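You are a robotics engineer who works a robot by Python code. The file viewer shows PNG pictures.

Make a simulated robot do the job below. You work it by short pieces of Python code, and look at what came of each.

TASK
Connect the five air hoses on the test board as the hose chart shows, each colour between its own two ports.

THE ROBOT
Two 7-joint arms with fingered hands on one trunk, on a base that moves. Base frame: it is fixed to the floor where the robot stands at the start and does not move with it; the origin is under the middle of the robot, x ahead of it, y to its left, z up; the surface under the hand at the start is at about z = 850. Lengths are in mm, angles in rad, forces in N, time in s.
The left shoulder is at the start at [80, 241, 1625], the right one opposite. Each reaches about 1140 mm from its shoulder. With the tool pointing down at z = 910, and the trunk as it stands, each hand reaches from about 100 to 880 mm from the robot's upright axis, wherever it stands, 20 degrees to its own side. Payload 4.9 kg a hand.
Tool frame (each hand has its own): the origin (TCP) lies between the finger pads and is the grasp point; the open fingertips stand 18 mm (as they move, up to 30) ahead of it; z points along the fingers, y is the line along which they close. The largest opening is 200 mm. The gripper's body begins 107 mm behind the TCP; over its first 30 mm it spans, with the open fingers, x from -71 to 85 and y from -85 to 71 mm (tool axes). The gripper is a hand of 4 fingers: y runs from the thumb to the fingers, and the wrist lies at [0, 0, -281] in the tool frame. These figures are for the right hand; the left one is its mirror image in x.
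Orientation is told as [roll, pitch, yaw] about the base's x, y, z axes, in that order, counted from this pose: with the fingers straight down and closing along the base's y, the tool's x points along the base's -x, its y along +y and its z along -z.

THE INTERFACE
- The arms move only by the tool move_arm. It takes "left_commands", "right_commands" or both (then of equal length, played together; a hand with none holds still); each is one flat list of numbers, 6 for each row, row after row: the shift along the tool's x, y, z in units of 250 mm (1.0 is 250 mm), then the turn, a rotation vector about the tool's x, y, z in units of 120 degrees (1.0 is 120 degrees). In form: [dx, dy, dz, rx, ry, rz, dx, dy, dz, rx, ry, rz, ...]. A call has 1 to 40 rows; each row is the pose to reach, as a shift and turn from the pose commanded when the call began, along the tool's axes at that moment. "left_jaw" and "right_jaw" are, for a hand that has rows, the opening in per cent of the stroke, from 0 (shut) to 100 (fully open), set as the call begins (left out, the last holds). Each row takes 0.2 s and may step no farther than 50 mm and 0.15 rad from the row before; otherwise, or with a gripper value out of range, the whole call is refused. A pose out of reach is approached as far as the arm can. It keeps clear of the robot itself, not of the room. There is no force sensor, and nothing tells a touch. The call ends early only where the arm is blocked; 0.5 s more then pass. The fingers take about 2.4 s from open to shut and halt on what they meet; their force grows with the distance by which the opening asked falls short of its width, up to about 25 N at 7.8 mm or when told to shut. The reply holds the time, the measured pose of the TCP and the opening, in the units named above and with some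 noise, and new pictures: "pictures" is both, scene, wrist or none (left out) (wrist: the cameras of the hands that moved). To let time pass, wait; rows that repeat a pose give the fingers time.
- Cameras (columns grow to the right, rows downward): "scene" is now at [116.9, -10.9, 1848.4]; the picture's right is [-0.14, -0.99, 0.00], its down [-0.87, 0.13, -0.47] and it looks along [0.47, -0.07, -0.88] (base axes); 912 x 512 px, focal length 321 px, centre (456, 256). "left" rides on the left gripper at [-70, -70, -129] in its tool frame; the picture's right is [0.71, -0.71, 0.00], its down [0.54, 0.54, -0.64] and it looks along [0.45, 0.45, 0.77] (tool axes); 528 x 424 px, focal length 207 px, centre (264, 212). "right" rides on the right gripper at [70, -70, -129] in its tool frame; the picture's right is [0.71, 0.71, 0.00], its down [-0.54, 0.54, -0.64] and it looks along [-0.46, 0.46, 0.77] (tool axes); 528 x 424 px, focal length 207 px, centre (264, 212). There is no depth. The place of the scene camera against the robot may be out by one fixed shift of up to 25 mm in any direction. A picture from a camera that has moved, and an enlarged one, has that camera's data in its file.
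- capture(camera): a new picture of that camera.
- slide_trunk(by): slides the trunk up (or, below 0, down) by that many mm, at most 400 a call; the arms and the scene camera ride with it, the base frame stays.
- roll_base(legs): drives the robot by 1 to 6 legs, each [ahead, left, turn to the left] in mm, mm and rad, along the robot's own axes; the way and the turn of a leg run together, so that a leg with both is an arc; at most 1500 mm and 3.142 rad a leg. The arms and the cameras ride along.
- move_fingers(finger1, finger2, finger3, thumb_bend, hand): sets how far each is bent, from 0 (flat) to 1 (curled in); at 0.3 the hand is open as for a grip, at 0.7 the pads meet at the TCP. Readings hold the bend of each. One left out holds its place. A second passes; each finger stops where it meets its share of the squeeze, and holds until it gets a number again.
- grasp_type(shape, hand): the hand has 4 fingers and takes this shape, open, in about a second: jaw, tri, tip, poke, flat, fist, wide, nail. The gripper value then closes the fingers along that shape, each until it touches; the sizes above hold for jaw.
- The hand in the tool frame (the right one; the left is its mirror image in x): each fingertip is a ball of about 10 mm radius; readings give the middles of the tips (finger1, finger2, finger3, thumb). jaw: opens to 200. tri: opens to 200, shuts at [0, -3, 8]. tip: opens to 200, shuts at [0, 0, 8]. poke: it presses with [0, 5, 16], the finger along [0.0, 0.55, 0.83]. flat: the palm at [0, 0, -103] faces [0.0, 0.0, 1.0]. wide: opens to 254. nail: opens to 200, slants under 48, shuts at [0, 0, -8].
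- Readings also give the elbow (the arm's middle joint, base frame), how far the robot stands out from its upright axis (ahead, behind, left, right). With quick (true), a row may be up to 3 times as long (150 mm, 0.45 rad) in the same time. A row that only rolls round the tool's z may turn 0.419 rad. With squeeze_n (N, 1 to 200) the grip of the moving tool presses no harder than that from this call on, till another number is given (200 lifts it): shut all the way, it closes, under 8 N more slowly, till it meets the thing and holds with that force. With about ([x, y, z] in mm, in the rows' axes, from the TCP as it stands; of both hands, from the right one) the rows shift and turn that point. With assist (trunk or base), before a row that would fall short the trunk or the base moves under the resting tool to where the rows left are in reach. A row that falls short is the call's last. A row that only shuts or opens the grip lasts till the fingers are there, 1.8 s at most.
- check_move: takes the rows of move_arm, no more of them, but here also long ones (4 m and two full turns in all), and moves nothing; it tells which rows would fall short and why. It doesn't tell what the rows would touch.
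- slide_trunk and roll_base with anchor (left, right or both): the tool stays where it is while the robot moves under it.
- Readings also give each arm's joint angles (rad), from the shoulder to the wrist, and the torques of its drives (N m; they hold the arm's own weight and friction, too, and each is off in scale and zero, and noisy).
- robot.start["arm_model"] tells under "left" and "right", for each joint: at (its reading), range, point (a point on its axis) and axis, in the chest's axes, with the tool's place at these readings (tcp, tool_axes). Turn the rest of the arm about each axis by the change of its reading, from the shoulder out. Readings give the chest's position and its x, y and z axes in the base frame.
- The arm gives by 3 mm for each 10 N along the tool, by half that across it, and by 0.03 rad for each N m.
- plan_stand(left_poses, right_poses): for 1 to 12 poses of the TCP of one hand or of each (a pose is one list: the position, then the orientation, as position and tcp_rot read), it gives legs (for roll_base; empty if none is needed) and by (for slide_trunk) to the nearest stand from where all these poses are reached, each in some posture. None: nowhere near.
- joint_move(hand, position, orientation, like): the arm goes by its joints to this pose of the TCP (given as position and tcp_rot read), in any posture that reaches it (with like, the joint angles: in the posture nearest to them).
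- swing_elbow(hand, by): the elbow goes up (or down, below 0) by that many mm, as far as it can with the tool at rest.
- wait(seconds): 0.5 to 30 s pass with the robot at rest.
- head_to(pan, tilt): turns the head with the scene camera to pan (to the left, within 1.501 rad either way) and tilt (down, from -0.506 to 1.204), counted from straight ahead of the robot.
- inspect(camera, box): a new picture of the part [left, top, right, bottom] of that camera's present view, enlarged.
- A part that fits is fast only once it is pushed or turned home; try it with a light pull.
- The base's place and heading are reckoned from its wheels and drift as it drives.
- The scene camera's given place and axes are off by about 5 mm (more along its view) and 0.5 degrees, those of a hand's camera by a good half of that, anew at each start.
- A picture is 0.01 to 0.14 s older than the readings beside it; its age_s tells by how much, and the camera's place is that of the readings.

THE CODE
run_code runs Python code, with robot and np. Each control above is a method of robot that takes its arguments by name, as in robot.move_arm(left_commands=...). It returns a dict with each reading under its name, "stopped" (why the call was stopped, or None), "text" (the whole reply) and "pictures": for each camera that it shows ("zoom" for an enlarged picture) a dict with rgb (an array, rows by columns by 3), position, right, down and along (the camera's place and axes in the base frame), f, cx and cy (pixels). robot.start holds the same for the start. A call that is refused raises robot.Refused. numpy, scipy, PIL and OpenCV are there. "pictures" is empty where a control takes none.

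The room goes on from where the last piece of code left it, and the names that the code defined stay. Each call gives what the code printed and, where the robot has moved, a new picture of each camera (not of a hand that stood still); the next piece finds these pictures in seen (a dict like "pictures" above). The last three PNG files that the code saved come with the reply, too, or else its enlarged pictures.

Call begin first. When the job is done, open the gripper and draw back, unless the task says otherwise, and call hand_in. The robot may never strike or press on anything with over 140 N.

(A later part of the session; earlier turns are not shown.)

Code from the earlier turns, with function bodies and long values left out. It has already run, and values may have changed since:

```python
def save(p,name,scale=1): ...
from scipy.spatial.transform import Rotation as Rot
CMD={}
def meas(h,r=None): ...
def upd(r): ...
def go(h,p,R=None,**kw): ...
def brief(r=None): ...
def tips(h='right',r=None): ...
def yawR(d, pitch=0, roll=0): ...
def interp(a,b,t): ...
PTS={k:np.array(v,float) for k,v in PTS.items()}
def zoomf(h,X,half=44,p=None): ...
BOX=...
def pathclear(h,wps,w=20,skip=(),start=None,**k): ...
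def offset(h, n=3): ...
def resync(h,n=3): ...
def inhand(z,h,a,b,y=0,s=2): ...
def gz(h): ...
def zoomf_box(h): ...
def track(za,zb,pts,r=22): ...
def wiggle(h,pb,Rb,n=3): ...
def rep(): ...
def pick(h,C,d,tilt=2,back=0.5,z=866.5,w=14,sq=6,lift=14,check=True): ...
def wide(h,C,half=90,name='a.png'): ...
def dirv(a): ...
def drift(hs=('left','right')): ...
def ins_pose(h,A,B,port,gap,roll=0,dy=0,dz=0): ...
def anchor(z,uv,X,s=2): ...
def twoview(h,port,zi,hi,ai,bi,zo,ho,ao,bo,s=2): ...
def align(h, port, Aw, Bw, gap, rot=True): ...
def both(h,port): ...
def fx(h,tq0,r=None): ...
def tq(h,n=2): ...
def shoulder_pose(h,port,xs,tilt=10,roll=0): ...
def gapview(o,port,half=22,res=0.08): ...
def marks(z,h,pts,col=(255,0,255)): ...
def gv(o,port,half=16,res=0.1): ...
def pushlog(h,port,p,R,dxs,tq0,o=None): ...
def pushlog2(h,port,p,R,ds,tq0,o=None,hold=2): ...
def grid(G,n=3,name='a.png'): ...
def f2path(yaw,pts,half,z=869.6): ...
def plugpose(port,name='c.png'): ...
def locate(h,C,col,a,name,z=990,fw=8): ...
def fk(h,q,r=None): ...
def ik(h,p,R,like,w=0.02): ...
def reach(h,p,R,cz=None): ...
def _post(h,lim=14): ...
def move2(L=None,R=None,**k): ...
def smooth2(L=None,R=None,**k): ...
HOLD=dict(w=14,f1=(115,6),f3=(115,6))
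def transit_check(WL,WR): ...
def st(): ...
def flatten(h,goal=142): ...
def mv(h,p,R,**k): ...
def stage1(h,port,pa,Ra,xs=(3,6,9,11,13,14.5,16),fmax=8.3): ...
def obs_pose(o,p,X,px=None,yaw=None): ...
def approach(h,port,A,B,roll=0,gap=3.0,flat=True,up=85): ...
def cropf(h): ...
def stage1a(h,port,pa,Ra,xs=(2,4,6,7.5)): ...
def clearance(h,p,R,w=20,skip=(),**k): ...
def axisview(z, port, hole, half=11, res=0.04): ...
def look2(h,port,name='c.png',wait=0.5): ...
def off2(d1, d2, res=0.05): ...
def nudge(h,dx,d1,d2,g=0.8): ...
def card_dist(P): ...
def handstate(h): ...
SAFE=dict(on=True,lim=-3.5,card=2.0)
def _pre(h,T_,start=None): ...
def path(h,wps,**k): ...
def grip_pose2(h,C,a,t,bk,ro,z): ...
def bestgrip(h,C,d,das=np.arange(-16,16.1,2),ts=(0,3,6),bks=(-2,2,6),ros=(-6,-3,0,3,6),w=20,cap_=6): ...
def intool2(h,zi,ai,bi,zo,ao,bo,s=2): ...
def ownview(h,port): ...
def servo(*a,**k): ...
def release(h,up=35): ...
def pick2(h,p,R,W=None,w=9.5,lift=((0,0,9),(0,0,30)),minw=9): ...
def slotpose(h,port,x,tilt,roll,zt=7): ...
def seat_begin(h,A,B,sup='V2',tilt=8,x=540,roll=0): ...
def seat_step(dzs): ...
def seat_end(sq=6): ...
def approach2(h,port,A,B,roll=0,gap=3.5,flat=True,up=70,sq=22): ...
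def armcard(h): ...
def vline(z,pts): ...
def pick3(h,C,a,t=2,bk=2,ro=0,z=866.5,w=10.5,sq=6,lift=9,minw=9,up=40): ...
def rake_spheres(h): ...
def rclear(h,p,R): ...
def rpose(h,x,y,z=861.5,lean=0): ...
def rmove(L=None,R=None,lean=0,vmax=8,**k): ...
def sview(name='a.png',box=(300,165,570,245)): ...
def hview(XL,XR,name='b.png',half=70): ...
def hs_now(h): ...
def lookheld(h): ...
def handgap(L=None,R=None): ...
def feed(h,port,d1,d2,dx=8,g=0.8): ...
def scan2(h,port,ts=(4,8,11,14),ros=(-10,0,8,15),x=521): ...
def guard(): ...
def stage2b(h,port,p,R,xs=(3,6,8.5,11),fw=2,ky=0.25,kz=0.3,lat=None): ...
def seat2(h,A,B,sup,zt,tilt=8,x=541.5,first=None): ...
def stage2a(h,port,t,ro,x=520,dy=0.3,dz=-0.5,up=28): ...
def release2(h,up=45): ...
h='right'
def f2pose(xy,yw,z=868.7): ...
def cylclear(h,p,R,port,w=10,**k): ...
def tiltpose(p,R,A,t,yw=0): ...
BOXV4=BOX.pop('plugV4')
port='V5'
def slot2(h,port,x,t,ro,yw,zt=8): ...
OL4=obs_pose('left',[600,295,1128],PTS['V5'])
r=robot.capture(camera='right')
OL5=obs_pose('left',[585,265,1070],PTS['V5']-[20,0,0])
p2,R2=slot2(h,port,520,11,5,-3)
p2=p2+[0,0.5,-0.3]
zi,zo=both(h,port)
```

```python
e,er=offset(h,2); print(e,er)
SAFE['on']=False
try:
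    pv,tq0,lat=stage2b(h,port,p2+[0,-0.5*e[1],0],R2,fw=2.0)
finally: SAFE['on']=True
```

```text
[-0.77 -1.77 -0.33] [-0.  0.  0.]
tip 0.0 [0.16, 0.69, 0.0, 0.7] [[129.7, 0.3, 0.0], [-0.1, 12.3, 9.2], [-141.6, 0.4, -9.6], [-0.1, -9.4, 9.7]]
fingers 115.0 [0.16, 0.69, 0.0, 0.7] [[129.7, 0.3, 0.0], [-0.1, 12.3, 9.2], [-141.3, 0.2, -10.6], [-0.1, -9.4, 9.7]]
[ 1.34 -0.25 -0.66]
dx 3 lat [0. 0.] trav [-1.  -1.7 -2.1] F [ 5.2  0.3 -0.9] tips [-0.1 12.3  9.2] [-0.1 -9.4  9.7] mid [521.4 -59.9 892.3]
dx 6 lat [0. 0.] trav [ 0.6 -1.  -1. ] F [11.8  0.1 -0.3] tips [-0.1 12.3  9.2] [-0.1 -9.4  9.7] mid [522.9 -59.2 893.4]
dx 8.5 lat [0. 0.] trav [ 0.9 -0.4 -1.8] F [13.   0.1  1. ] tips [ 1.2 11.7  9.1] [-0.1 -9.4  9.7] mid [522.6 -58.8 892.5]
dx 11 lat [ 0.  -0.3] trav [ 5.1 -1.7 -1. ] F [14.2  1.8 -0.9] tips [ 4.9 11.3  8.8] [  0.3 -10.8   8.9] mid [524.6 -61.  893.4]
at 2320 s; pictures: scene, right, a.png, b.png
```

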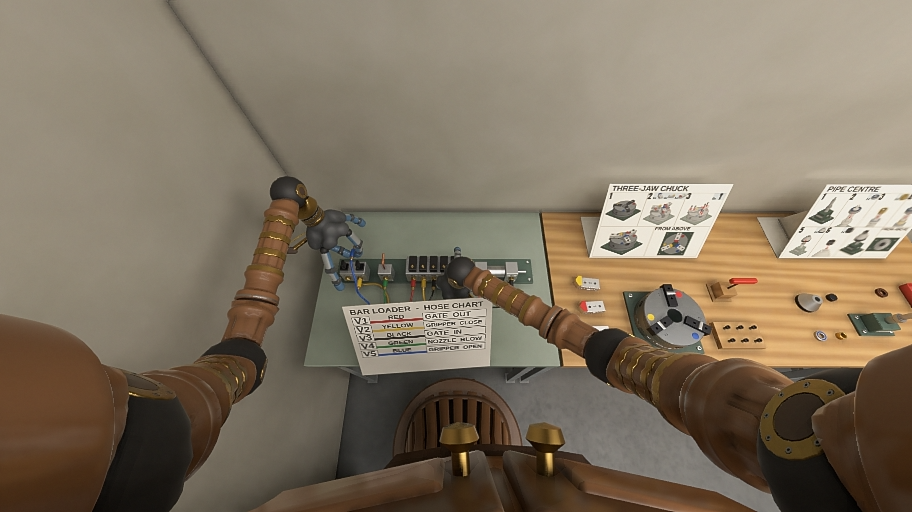

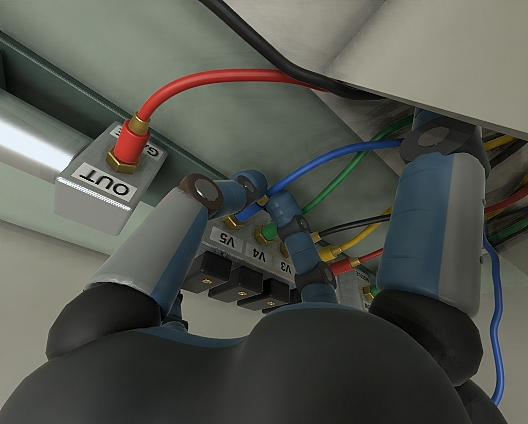

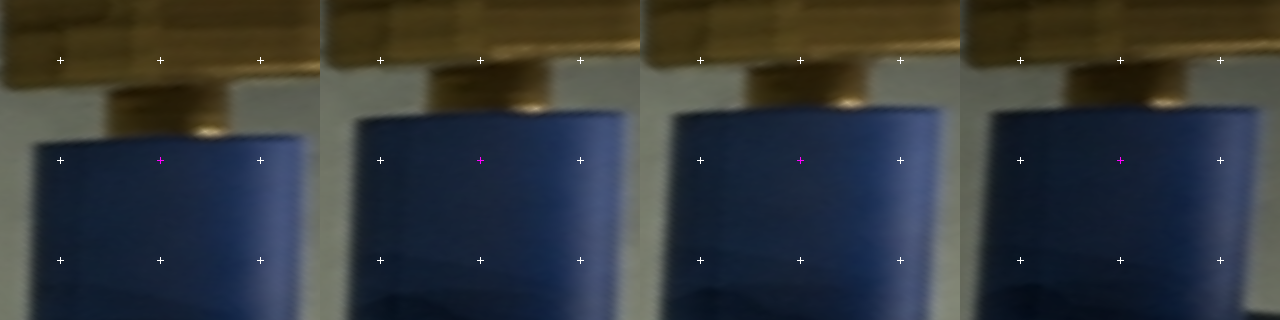

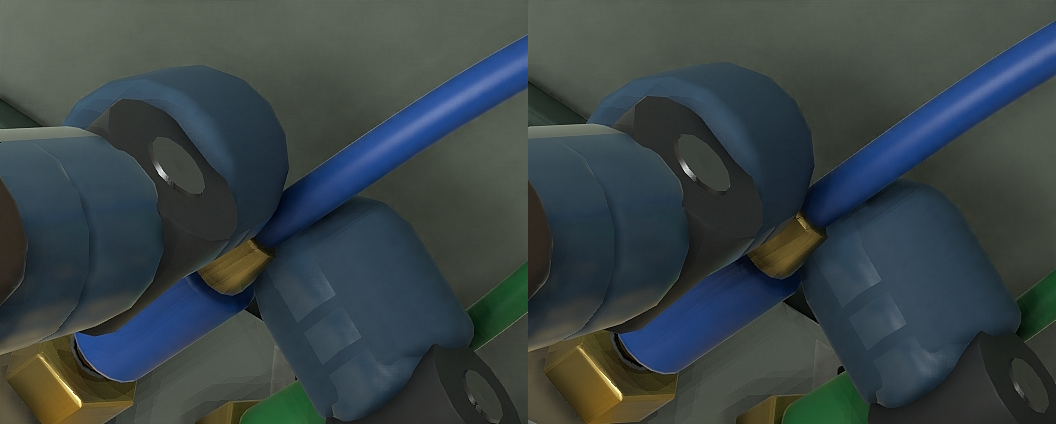

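```python
lat,out=servo(h,pv,R2,tq0,[12.5,14,15.5,17],lat=[-1.0,0.8],fmax=24,ky=0.25,kz=0.3,pic=lambda: gv('left',port))
grid(out,4,'a.png'); save(gz(h),'b.png')
```

```text
dx 12.5 lat [-1.   0.8] trav [ 5.2 -1.3 -1.6] F [14.4  1.4 -1.1] tips [ 4.9 11.3  8.8] [  0.3 -10.8   8.9] mid [524.7 -60.5 892.8]
dx 14 lat [-1.3  1.1] trav [ 6.  -2.2 -0.7] F [17.   1.6 -0.7] tips [ 4.9 11.   9.2] [  0.3 -10.8   8.9] mid [525.5 -61.6 893.5]
dx 15.5 lat [-1.7  1.1] trav [ 9.7 -2.6 -0. ] F [13.   1.5 -1.1] tips [ 4.9 11.   9.2] [  0.3 -10.8   8.9] mid [529.3 -62.  894.2]
dx 17 lat [-2.1  1.5] trav [10.4 -2.6 -0.1] F [15.8  0.2  1.5] tips [ 4.9 11.   9.2] [  0.3 -10.8   8.9] mid [529.9 -62.  894.1]
at 2324 s; pictures: scene, right, a.png, b.png
```

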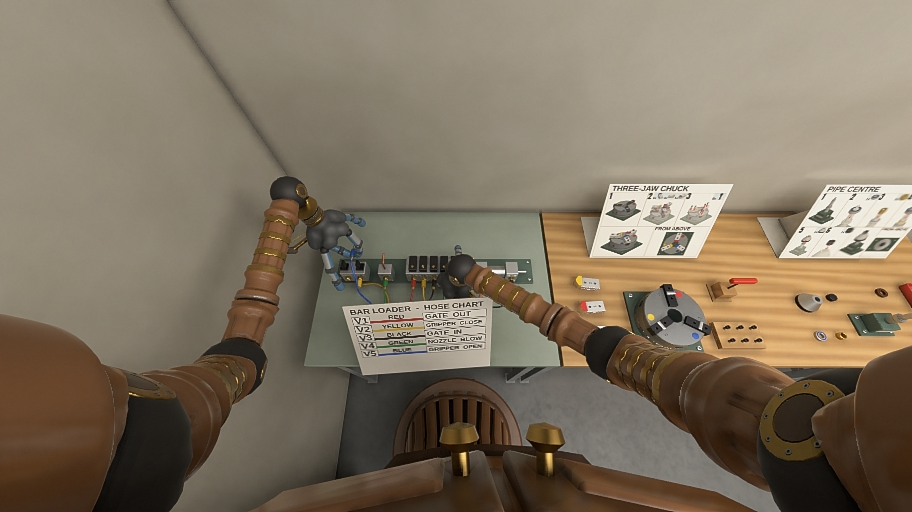

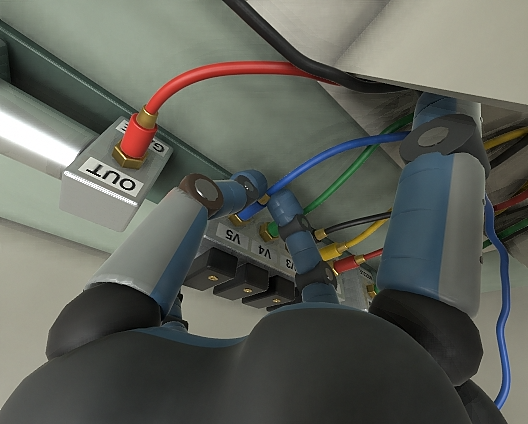

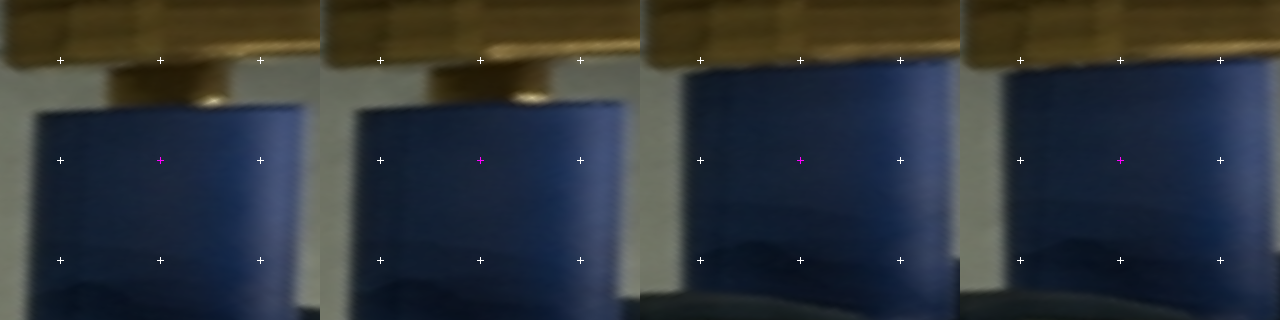

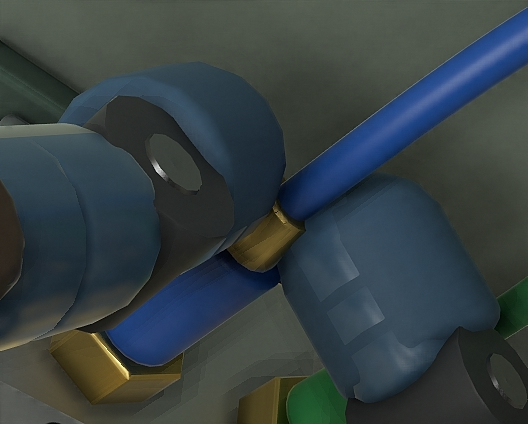

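```python
lat,out=servo(h,pv,R2,tq0,[18.5],lat=[-2.0,1.2],fmax=24,ky=0,kz=0,pic=lambda: gv('left',port))
lat,out2=servo(h,pv,R2,tq0,[9,5,2,0],lat=[-1.0,0.8],fmax=24,ky=0,kz=0,pic=lambda: gv('left',port))
grid(out+out2[1:],4,'a.png')
```

```text
dx 18.5 lat [-2.   1.2] trav [10.5 -2.4 -0.5] F [17.8  1.1  0.1] tips [ 4.9 11.   9.2] [  0.3 -10.8   8.9] mid [530.  -61.8 893.7]
dx 9 lat [-1.   0.8] trav [ 8.1 -3.7 -0.3] F [ 0.4 -0.5 -0.6] tips [ 4.9 11.   9.2] [  0.3 -10.8   8.9] mid [527.7 -63.1 893.9]
dx 5 lat [-1.   0.8] trav [ 6.8 -2.6  0.3] F [-5.  -1.   0.3] tips [ 2.7 11.7  8.1] [  0.3 -10.8   8.9] mid [527.5 -61.7 895.2]
dx 2 lat [-1.   0.8] trav [ 4.3 -2.5 -0.2] F [-8.3 -1.4  1.5] tips [ 1.2 11.9  8.6] [  0.3 -10.8   8.9] mid [525.8 -61.6 894.7]
dx 0 lat [-1.   0.8] trav [ 3.5 -3.3  1. ] F [-8.4 -1.2  0.1] tips [-0.2 12.   8.4] [  0.2 -10.2   8.8] mid [525.7 -62.1 896.2]
at 2330 s; pictures: scene, right, a.png
```

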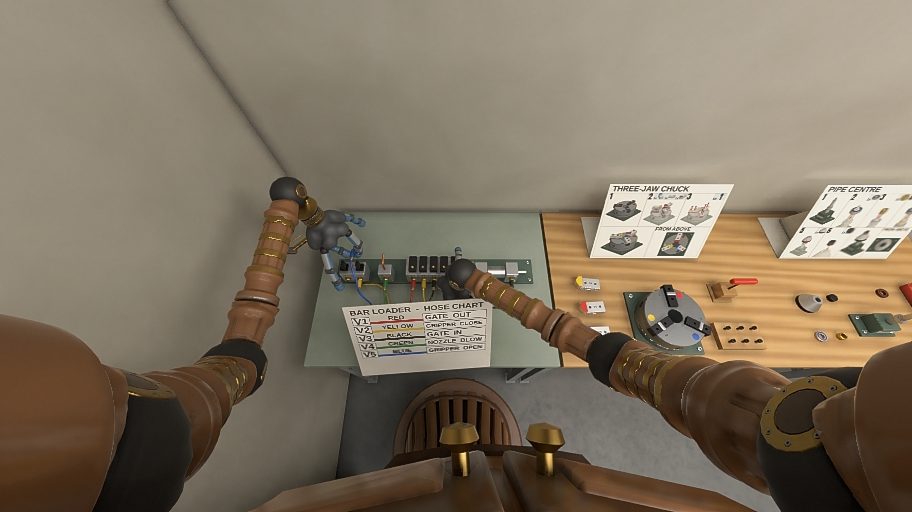

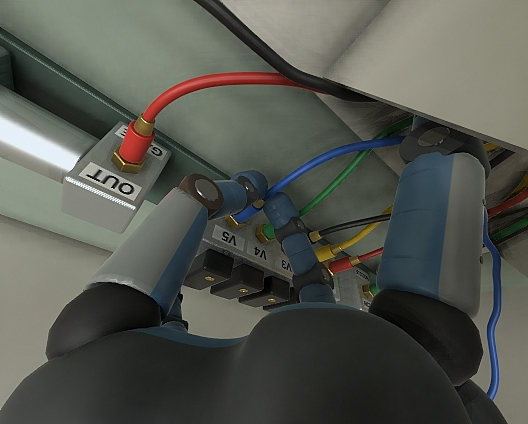

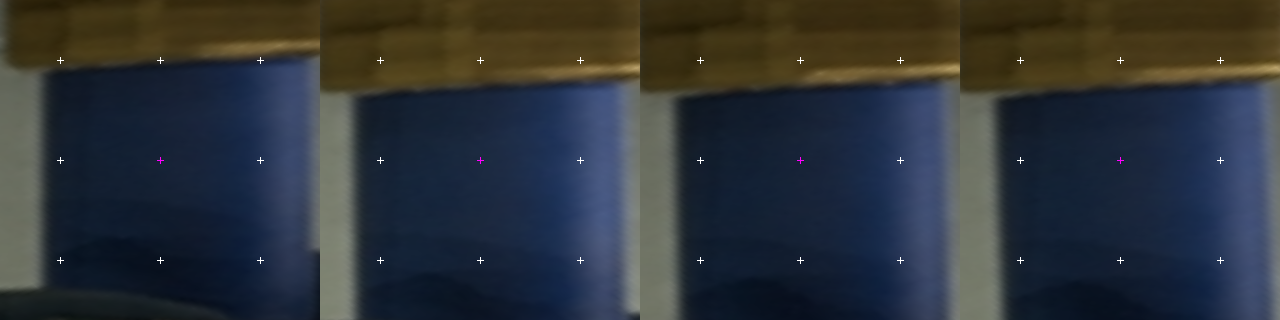

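```python
lat,out=servo(h,pv,R2,tq0,[8,13,8],lat=[-1.0,0.8],fmax=24,ky=0,kz=0)
SAFE['on']=False
try:
    pm,Rm=meas(h); R=CMD[h][1]; pm=pm+[-1,0,0.5]
    path(h,[(pm,R)],step=4,verbose=False); path(h,[(pm,R)]*3+[(pm+[0,0,3],R),(pm+[0,0,30],R),(pm+[8,0,50],R)],step=9,jaw=8.5,squeeze_n=30,verbose=False)
finally: SAFE['on']=True
BOX['plugV4']=BOXV4; BOX['plugV5']=(525,562,-69,-53,888,904); SAFE['card']=2
tips(h); plugpose('V5')
OR=obs_pose('right',[578,90,1015],PTS['OPEN']); print(OR, OR[0]+OR[1]@[0,0,-281])
W=(np.array([570,-50,1010.]),yawR(0))
print(pathclear(h,[W,OR],17), reach(h,*OR))
```

```text
dx 8 lat [-1.   0.8] trav [ 4.6 -3.  -0.1] F [ 3.8 -0.7  1.4] tips [ 1.  12.3  8.9] [  0.2 -10.2   8.8] mid [526.2 -61.6 894.7]
dx 13 lat [-1.   0.8] trav [ 6.4 -1.9 -1.3] F [14.1  1.5 -2.1] tips [ 1.  12.3  8.9] [ -0.1 -11.1   8.9] mid [528.  -60.9 893.4]
dx 8 lat [-1.   0.8] trav [ 6.9 -3.  -1.2] F [ 4.2 -0.7 -1.5] tips [ 2.5 11.3 10. ] [ -0.2 -10.6   8.9] mid [528.  -62.2 892.9]
tip 19.6 [0.0, 0.67, 0.0, 0.66] [[145.5, -0.3, -13.1], [0.2, 18.6, 7.5], [-146.6, 0.3, -13.3], [0.1, -19.2, 8.1]]
[-14.5  438.62 284.74] [-110.57  -78.34  162.87]
(array([ 578.,   90., 1015.]), array([[-1.  , -0.06, -0.  ],
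       [-0.05,  0.96,  0.29],
       [-0.01,  0.29, -0.96]])) [ 578.55    9.12 1284.11]
[(10.7, 'card', 'f1'), (24.0, 'coil', 'f2'), (30.7, 'plugV5', 'th'), (31.5, 'man', 'f2')] 764.9956667213334
at 2337 s; pictures: scene, right, c.png
```

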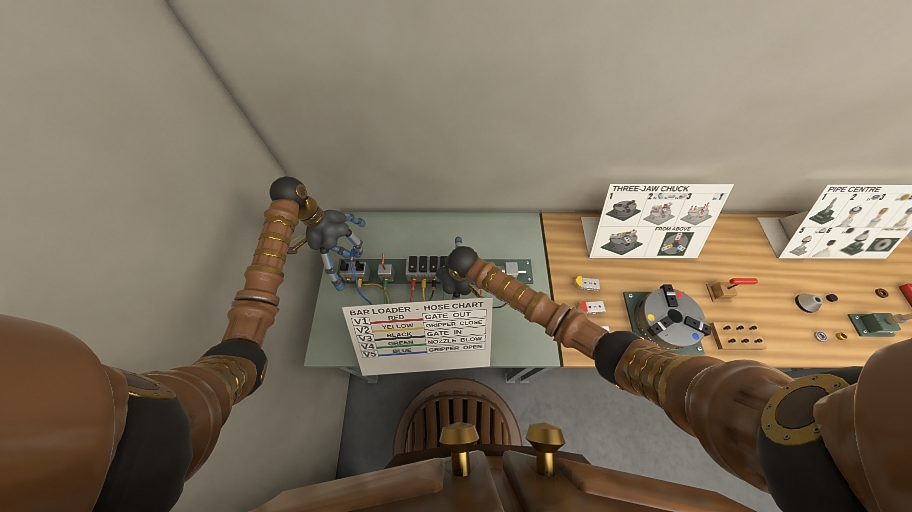

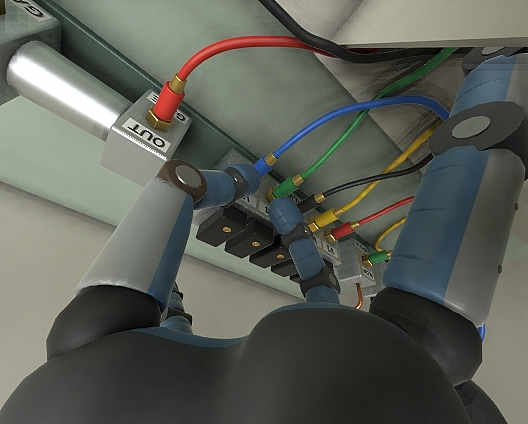

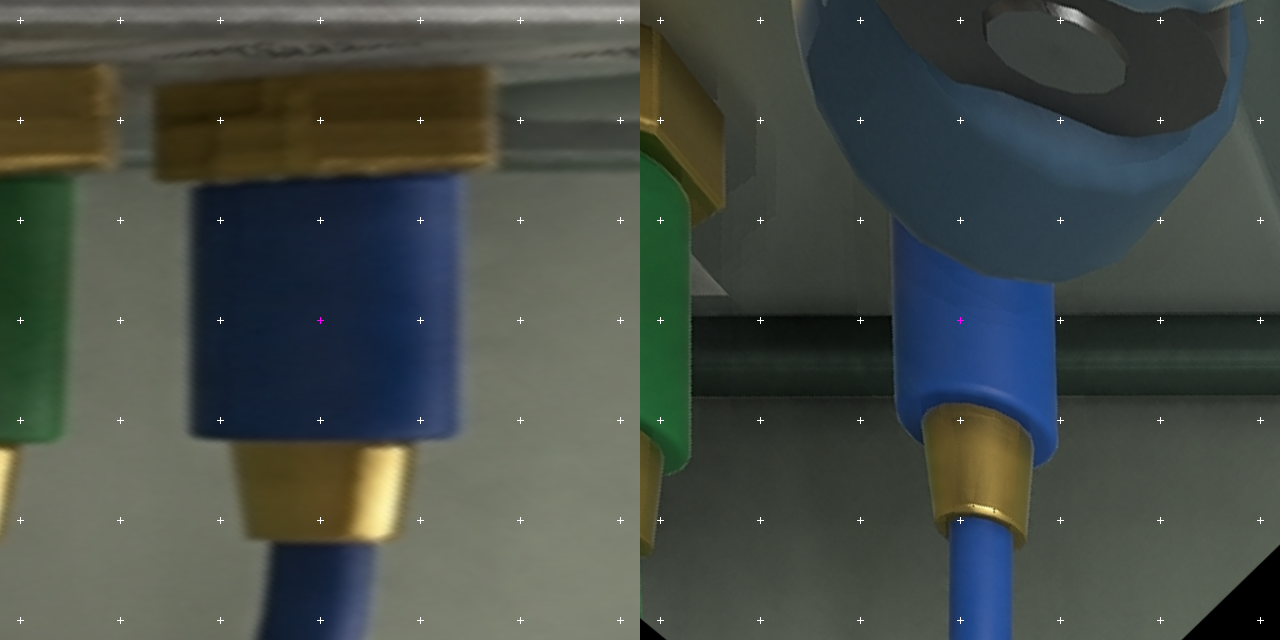

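```python
smooth2(R=W,vmax=14,wmax=0.06); smooth2(R=OR,vmax=18,wmax=0.07); brief(); print(handgap())
h='left'; port='OPEN'
zi,zo=lookheld(h); tips(h)
```

```text
left_elbow [189.8, 337.3, 1362.1]; right_elbow [331.1, -313.7, 1387.9]; stands out [737.0, 300.0, 496.0, 326.0]; robot x, y, heading [1.8, -81.2, 0.001]; chest position [5.4, -76.3, 1759.3]; 
(72.3, 'f2', 'f2')
tip 11.2 [0.26, 0.68, 0.27, 0.68] [[-115.0, -0.7, 5.8], [-0.2, 15.4, 8.0], [114.6, -0.2, 5.5], [0.6, -12.9, 8.5]]
at 2342 s; pictures: scene, right, a.png, b.png
```

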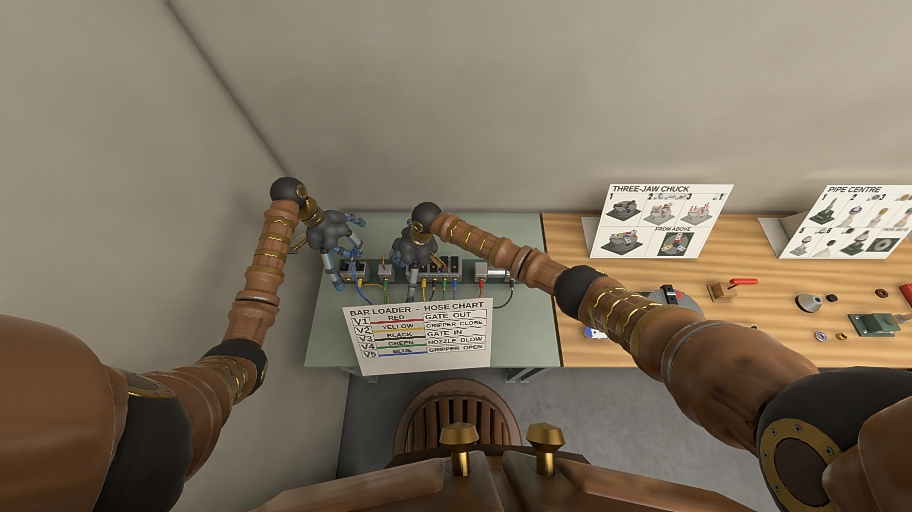

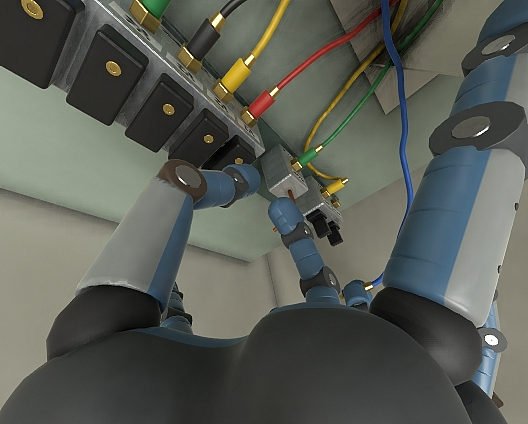

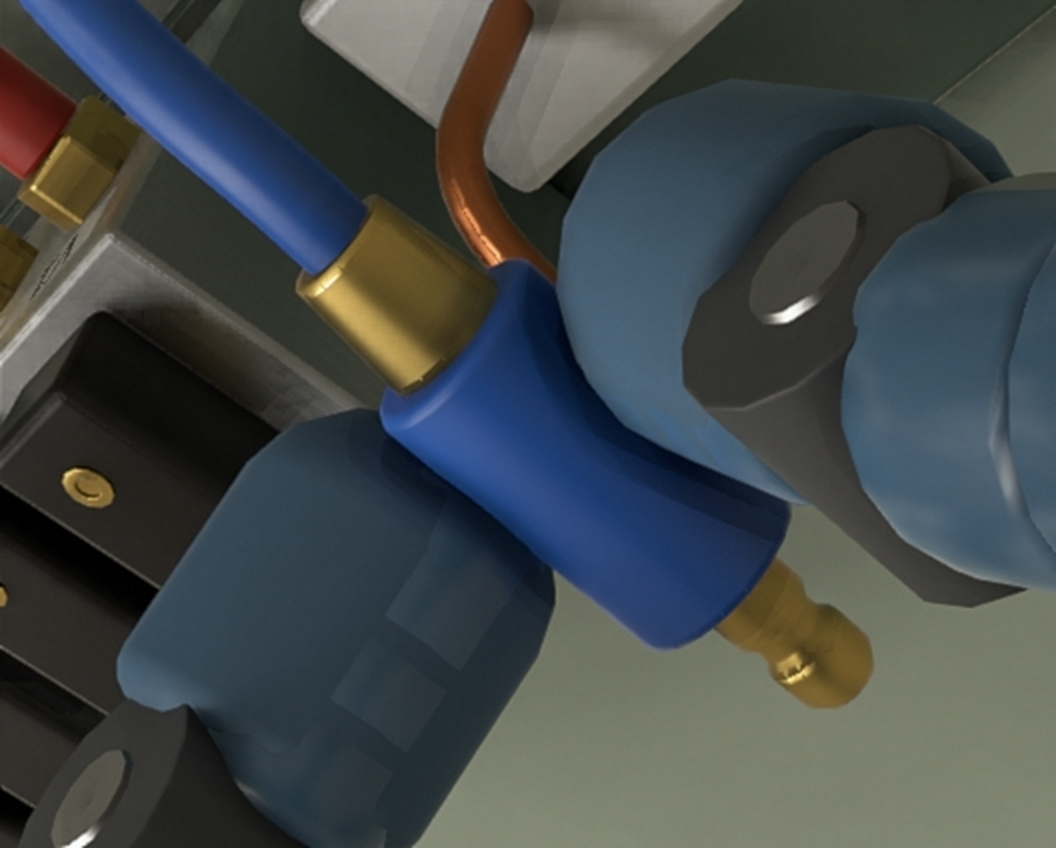

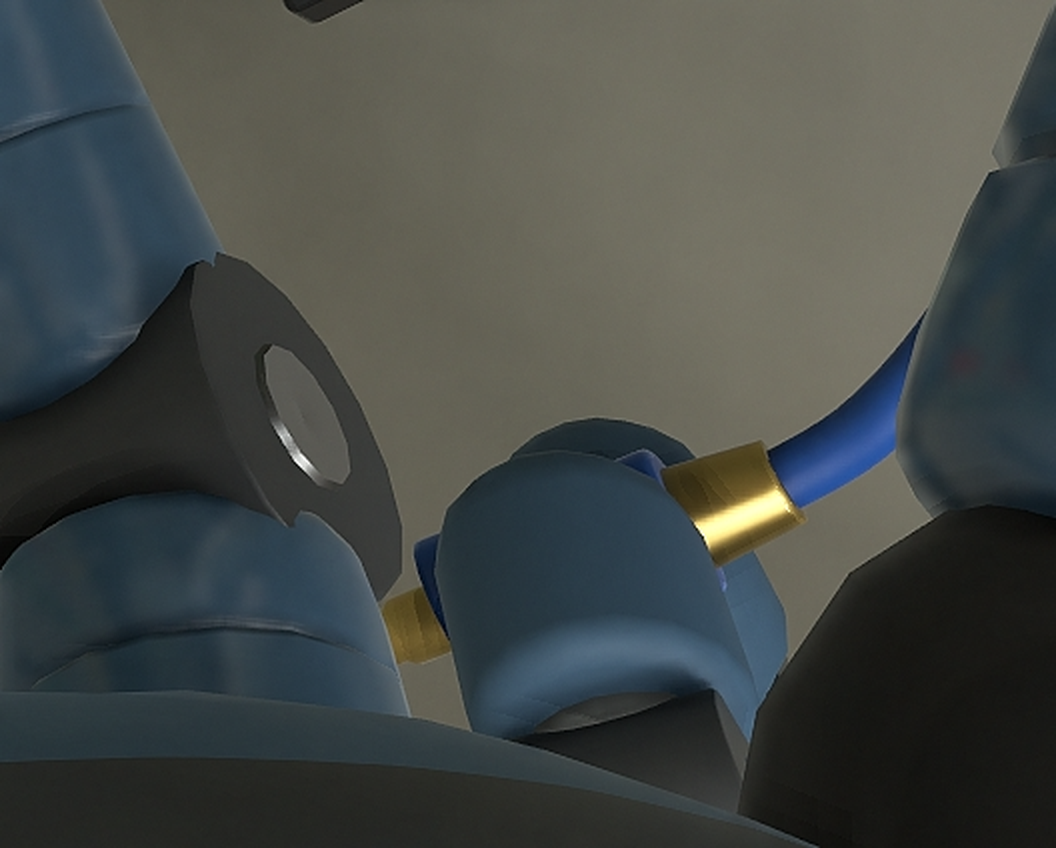

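```python
A,B=inhand(zi,h,(822,657),(447,340))
for ro in (-15,-20,-25,-30):
    p,R=ins_pose(h,A,B,port,3.5,roll=ro); u=-R[:,2]
    print(ro,p,'wrist',p+R@[0,0,-281],round(reach(h,p,R)),pathclear(h,[(p,R),(p+[22,0,0],R)],start=(p+60*u,R),**HOLD),cylclear(h,p+[15,0,0],R,'CLOSE',12), pathclear(h,[(p+[15,0,0]+45*u,R)],20,start=(p+[15,0,0],R))[:3])
```

```text
left A [27.56  0.    5.88] B [-10.77   0.     6.6 ] len 38.3 nipple-up deg 1.1
-15 [527.71 326.83 902.18] wrist [ 532.97  399.55 1173.55] 778 [(-7.9, 'jaws', 'f3'), (0.6, 'grip', 'f3'), (3.3, 'hexOPEN', 'th'), (4.9, 'plugCLOSE', 'f2')] (8.2, 'f2') [(2.4, 'plugCLOSE', 'f2'), (5.9, 'jaws', 'f3'), (10.3, 'hexOPEN', 'f2')]
-20 [527.71 327.36 902.01] wrist [ 532.97  423.45 1166.02] 791 [(-2.5, 'jaws', 'f3'), (0.4, 'grip', 'f3'), (3.1, 'hexOPEN', 'th'), (6.4, 'plugCLOSE', 'f2')] (9.9, 'f2') [(4.2, 'plugCLOSE', 'f2'), (8.3, 'jaws', 'f3'), (10.1, 'hexOPEN', 'f2')]
-25 [527.71 327.88 901.79] wrist [ 532.97  446.61 1156.42] 806 [(0.3, 'grip', 'f3'), (2.8, 'hexOPEN', 'th'), (3.5, 'jaws', 'f3'), (8.1, 'plugCLOSE', 'f2')] (11.2, 'f2') [(6.2, 'plugCLOSE', 'f2'), (10.0, 'hexOPEN', 'f2'), (12.6, 'jaws', 'f3')]
-30 [527.71 328.37 901.54] wrist [ 532.97  468.85 1144.85] 823 [(-9.8, 'leftwall', 'wrist'), (0.2, 'grip', 'f3'), (2.5, 'hexOPEN', 'th'), (8.0, 'jaws', 'f3')] (12.0, 'f2') [(-2.3, 'leftwall', 'wrist'), (7.6, 'plugCLOSE', 'f2'), (9.9, 'hexOPEN', 'f2')]
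at 2342 s; pictures: none, as the robot has not moved
```

```python
p,R=ins_pose(h,A,B,port,4,roll=-24); u=-R[:,2]
W1=(p+45*u+[8,-12,45],R); W2=(p+45*u,R)
print(pathclear(h,[W1,W2,(p+[-1,0,0]+12*u,R)],**HOLD))
mid=interp(CMD[h],W1,0.5)
smooth2(L=mid,vmax=12,wmax=0.06); brief()
smooth2(L=W1,vmax=12,wmax=0.06); brief()
smooth2(L=W2,vmax=10,wmax=0.06); brief(); resync(h,2); tips(h)
```

```text
[(1.7, 'grip', 'f3'), (5.9, 'jaws', 'f3'), (15.8, 'plugCLOSE', 'f2'), (25.8, 'hexOPEN', 'f2')]
left_elbow [163.6, 331.5, 1352.0]; right_elbow [333.0, -314.2, 1386.1]; stands out [737.0, 300.0, 534.0, 326.0]; robot x, y, heading [1.8, -81.2, -0.001]; chest position [5.1, -76.1, 1759.3]; 
left_elbow [152.7, 328.0, 1348.2]; right_elbow [333.0, -314.2, 1386.1]; stands out [737.0, 300.0, 590.0, 326.0]; robot x, y, heading [1.8, -81.2, 0.001]; chest position [5.0, -75.9, 1759.3]; 
left_elbow [164.9, 340.0, 1354.7]; right_elbow [333.0, -314.2, 1386.1]; stands out [737.0, 300.0, 604.0, 326.0]; robot x, y, heading [1.8, -81.2, 0.001]; chest position [4.9, -75.9, 1759.5]; 
tip 11.2 [0.26, 0.68, 0.27, 0.68] [[-115.0, -0.7, 5.8], [1.1, 15.4, 8.8], [114.6, -0.2, 5.5], [0.6, -12.9, 8.5]]
at 2349 s; pictures: scene, left
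```

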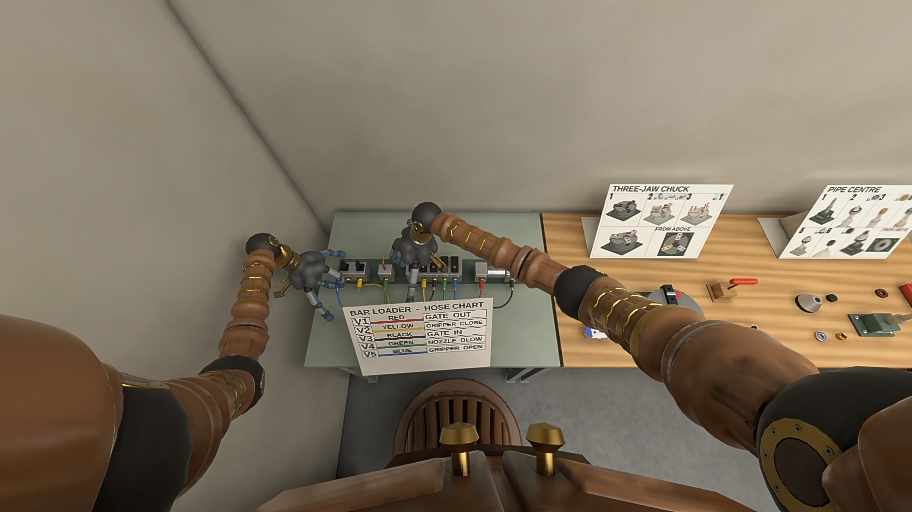

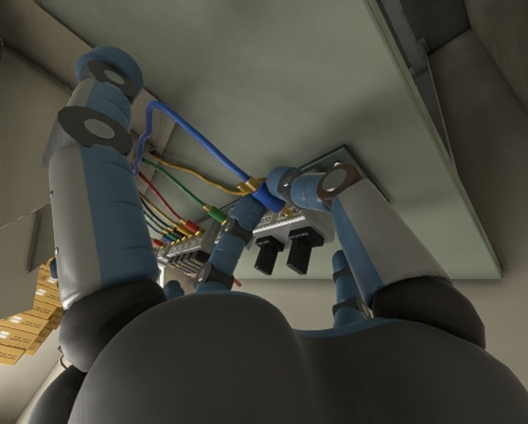

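```python
go(h,W2[0],R,jaw=0,squeeze_n=16,hold=2,verbose=False); tips(h)
smooth2(L=(p+[-1,0,0]+12*u,R),vmax=12); tq0=tq(h,1); mv(h,p,R,step=4,hold=2); upd(robot.wait(seconds=0.5)); print(fx(h,tq0))
zi,zo=both(h,port); save(zi,'a.png',2); save(zo,'b.png',2); tips(h)
```

```text
tip 11.3 [0.25, 0.68, 0.26, 0.68] [[-116.8, 0.4, 6.4], [-0.5, 14.7, 8.1], [115.9, 0.0, 7.0], [0.5, -13.4, 7.0]]
left at [526.9 327.2 901.3] err [-0.31 -0.58 -0.54] rerr [-4. -1.  0.] elbow [177.4, 331.1, 1355.0] q [ 1.24  0.4  -1.16  0.98  0.81 -1.33 -1.97]
[-1.4  -0.23 -0.73]
tip 11.2 [0.26, 0.68, 0.25, 0.68] [[-115.6, 0.4, 6.2], [-0.5, 14.7, 8.1], [117.2, 0.5, 7.0], [0.5, -13.4, 7.0]]
at 2354 s; pictures: scene, left, a.png, b.png
```

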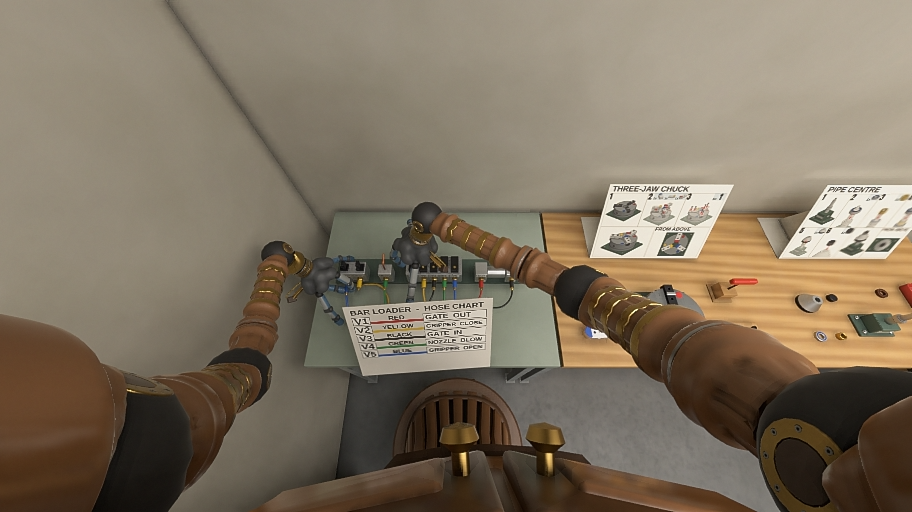

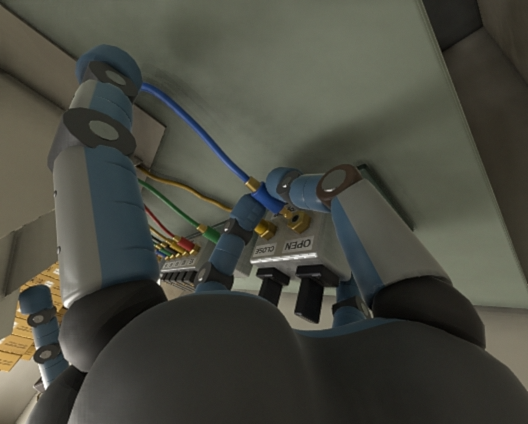

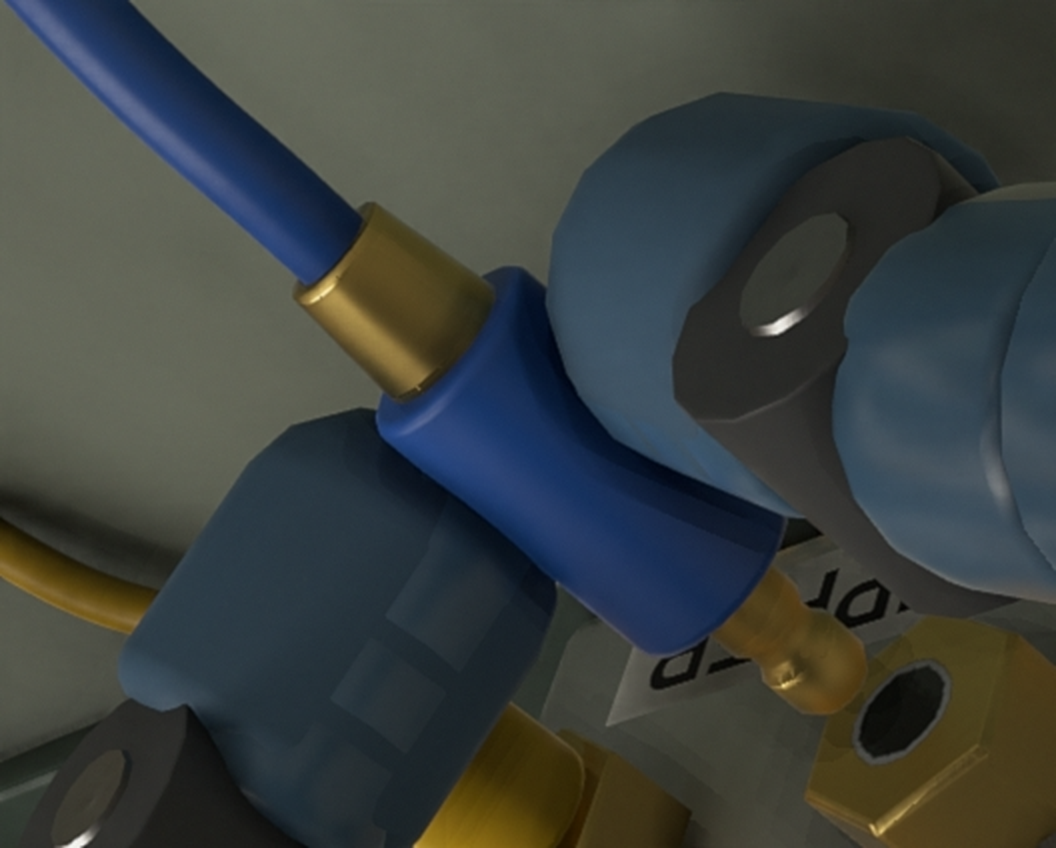

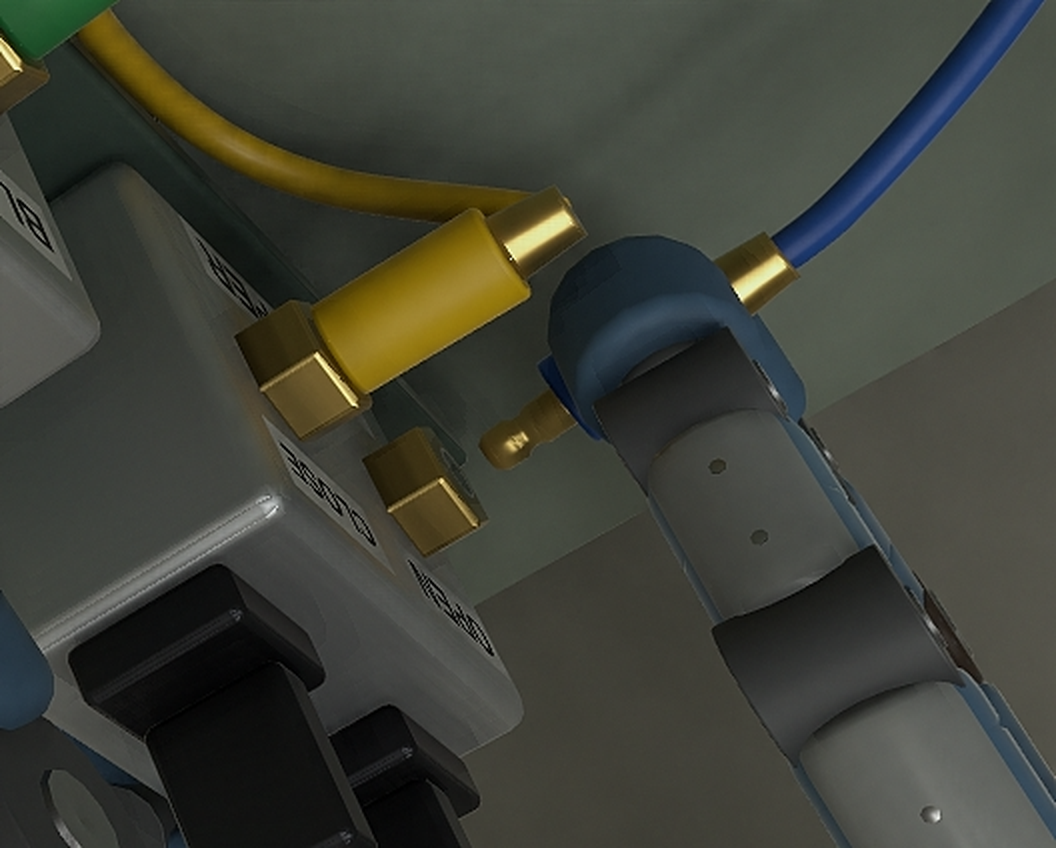

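```python
Aw,Bw=twoview(h,port,zi,(902,711),(815,663),(442,346),zo,(457,474),(505,446),(724,293))
pa,Ra_=align(h,port,Aw,Bw,2.2); print(pa-p, np.degrees(Rot.from_matrix(Ra_@R.T).as_rotvec()))
print(pathclear(h,[(pa,Ra_),(pa+[16,0,0],Ra_)],**HOLD))
```

```text
A-port [-8.34 -1.18  0.85] [0.1, 0.1] B-port [-45.63  -3.31  -1.27] [0.3, 0.3] len 37.4 yaw/pitch deg [3.26 3.23]
in tool A [27.05  0.37  5.16] B [-10.19   1.52   8.59]
[3.22 2.68 0.64] [-0.    3.23 -3.26]
[(-0.2, 'grip', 'f3'), (2.2, 'jaws', 'f3'), (6.7, 'hexOPEN', 'f2'), (7.8, 'plugCLOSE', 'f2')]
at 2354 s; pictures: none, as the robot has not moved
```

```python
d_=(Aw-Bw)/np.linalg.norm(Aw-Bw); Bw2=Aw-36.5*np.array([d_[0],d_[1],d_[2]*0.6])
pa,Ra_=align(h,port,Aw,Bw2,2.2); print(pathclear(h,[(pa,Ra_),(pa+[16,0,0],Ra_)],**HOLD))
go(h,pa,Ra_,step=1,rstep=0.015,hold=2)
look2(h,port)
```

```text
[(-0.2, 'grip', 'f3'), (2.1, 'jaws', 'f3'), (6.8, 'hexOPEN', 'f2'), (7.8, 'plugCLOSE', 'f2')]
left at [530.4 329.7 902. ] err [ 0.11 -0.76  0.11] rerr [-6.  1.  2.] w 11.5 t 2355.1
tip 11.5 [0.26, 0.68, 0.26, 0.68] [[-115.6, 0.4, 6.2], [-0.7, 15.2, 6.6], [116.8, 0.4, 6.0], [0.5, -13.4, 7.0]]
at 2356 s; pictures: scene, c.png
```

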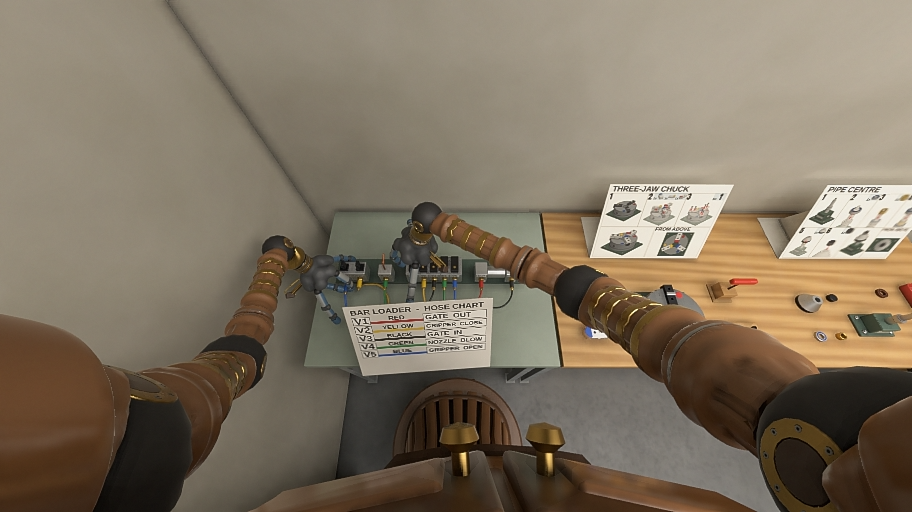

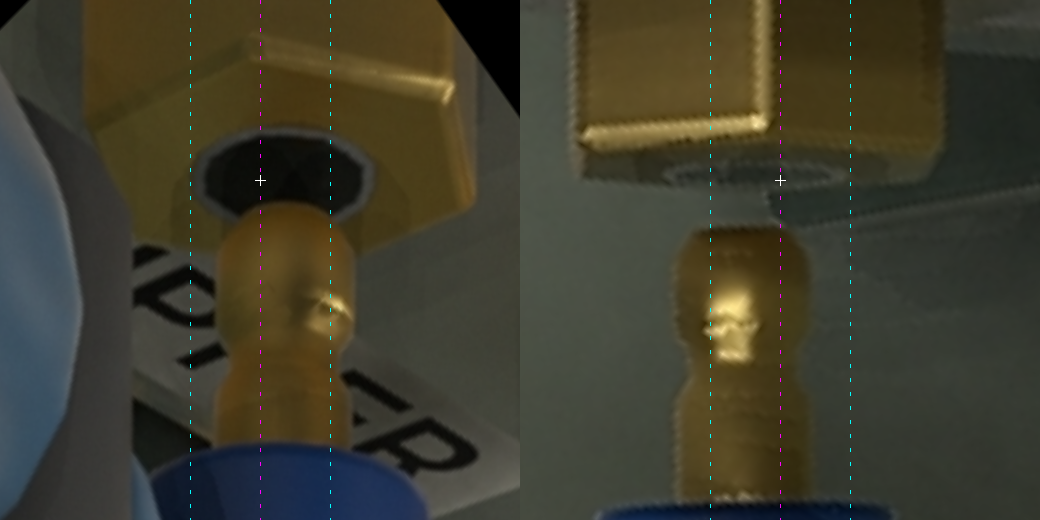

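```python
pv,Rv,tq0=feed(h,port,2,-13)
```

```text
off [0.44 0.49]
left at [536.1 328.9 900.6] err [-2.19 -1.21 -0.9 ] rerr [-7.  1.  5.] w 11.5 t 2358.7
[ 2.59 -0.18  0.32]
tip 11.5 [0.26, 0.68, 0.26, 0.68] [[-115.6, 0.4, 6.2], [-0.7, 15.2, 6.6], [116.8, 0.4, 6.0], [0.5, -13.4, 7.0]]
at 2359 s; pictures: scene, left, c.png
```

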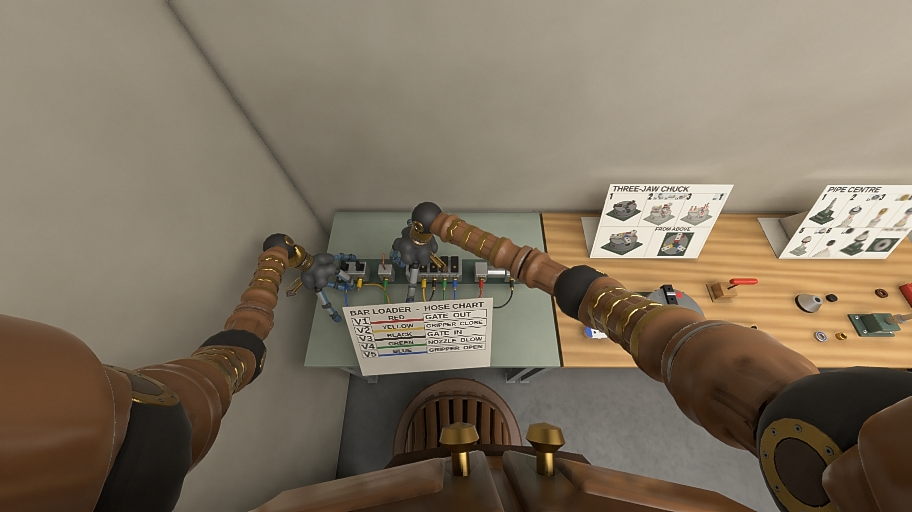

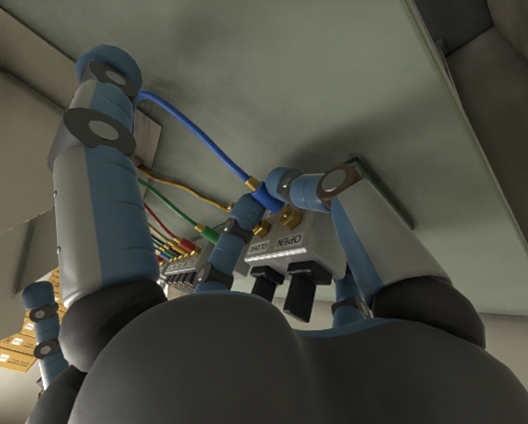

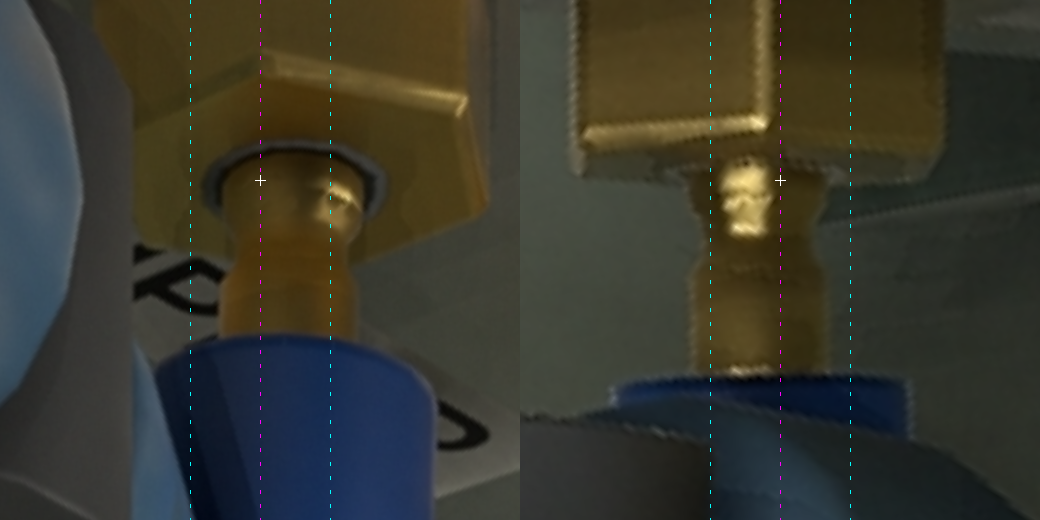

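```python
lat,out=servo(h,pv,Rv,tq0,[11],fmax=10,ky=0.25,kz=0.2,dead=1.5,pic=lambda: gv('right',port))
SAFE['on']=False
try: go(h,pv+[11,lat[0],lat[1]],Rv,jaw=0,squeeze_n=27,hold=3,verbose=False)
finally: SAFE['on']=True
tips(h)
lat,out2=servo(h,pv,Rv,tq0,[14,17,19.5,21.5],lat=lat,fmax=22,ky=0.25,kz=0.25,dead=1.2,pic=lambda: gv('right',port))
grid(out2,4,'a.png'); save(gz(h),'b.png')
```

```text
dx 11 lat [0. 0.] trav [ 9.9 -1.3 -0.9] F [ 4.1 -0.8  0.5] tips [-1.  15.3  6.6] [ -0.9 -13.4   7.6] mid [538.7 325.1 894.6]
tip 11.0 [0.26, 0.69, 0.26, 0.68] [[-115.6, 0.4, 6.2], [-0.3, 13.5, 6.3], [116.8, 0.4, 6.0], [-0.9, -13.4, 7.6]]
dx 14 lat [0. 0.] trav [11.9 -1.2 -0.6] F [ 6.5 -1.1 -0. ] tips [-1.4 13.7  7.2] [ -0.9 -13.4   7.6] mid [540.5 325.8 894.3]
dx 17 lat [0. 0.] trav [12.1 -0.2 -0.5] F [11.6 -1.5 -0.3] tips [-1.4 13.7  7.2] [ -0.9 -13.4   7.6] mid [540.7 326.8 894.4]
dx 19.5 lat [0.4 0. ] trav [13.3 -1.4 -0.8] F [15.9 -1.9 -1.4] tips [-1.4 13.7  7.2] [ -0.9 -13.4   7.6] mid [541.9 325.6 894.1]
dx 21.5 lat [0.8 0.4] trav [16.7 -0.4 -0.4] F [12.8 -1.1  0.8] tips [-3.9 13.3  6.9] [  0.1 -12.5   7.2] mid [544.5 326.6 895. ]
at 2366 s; pictures: scene, left, a.png, b.png
```

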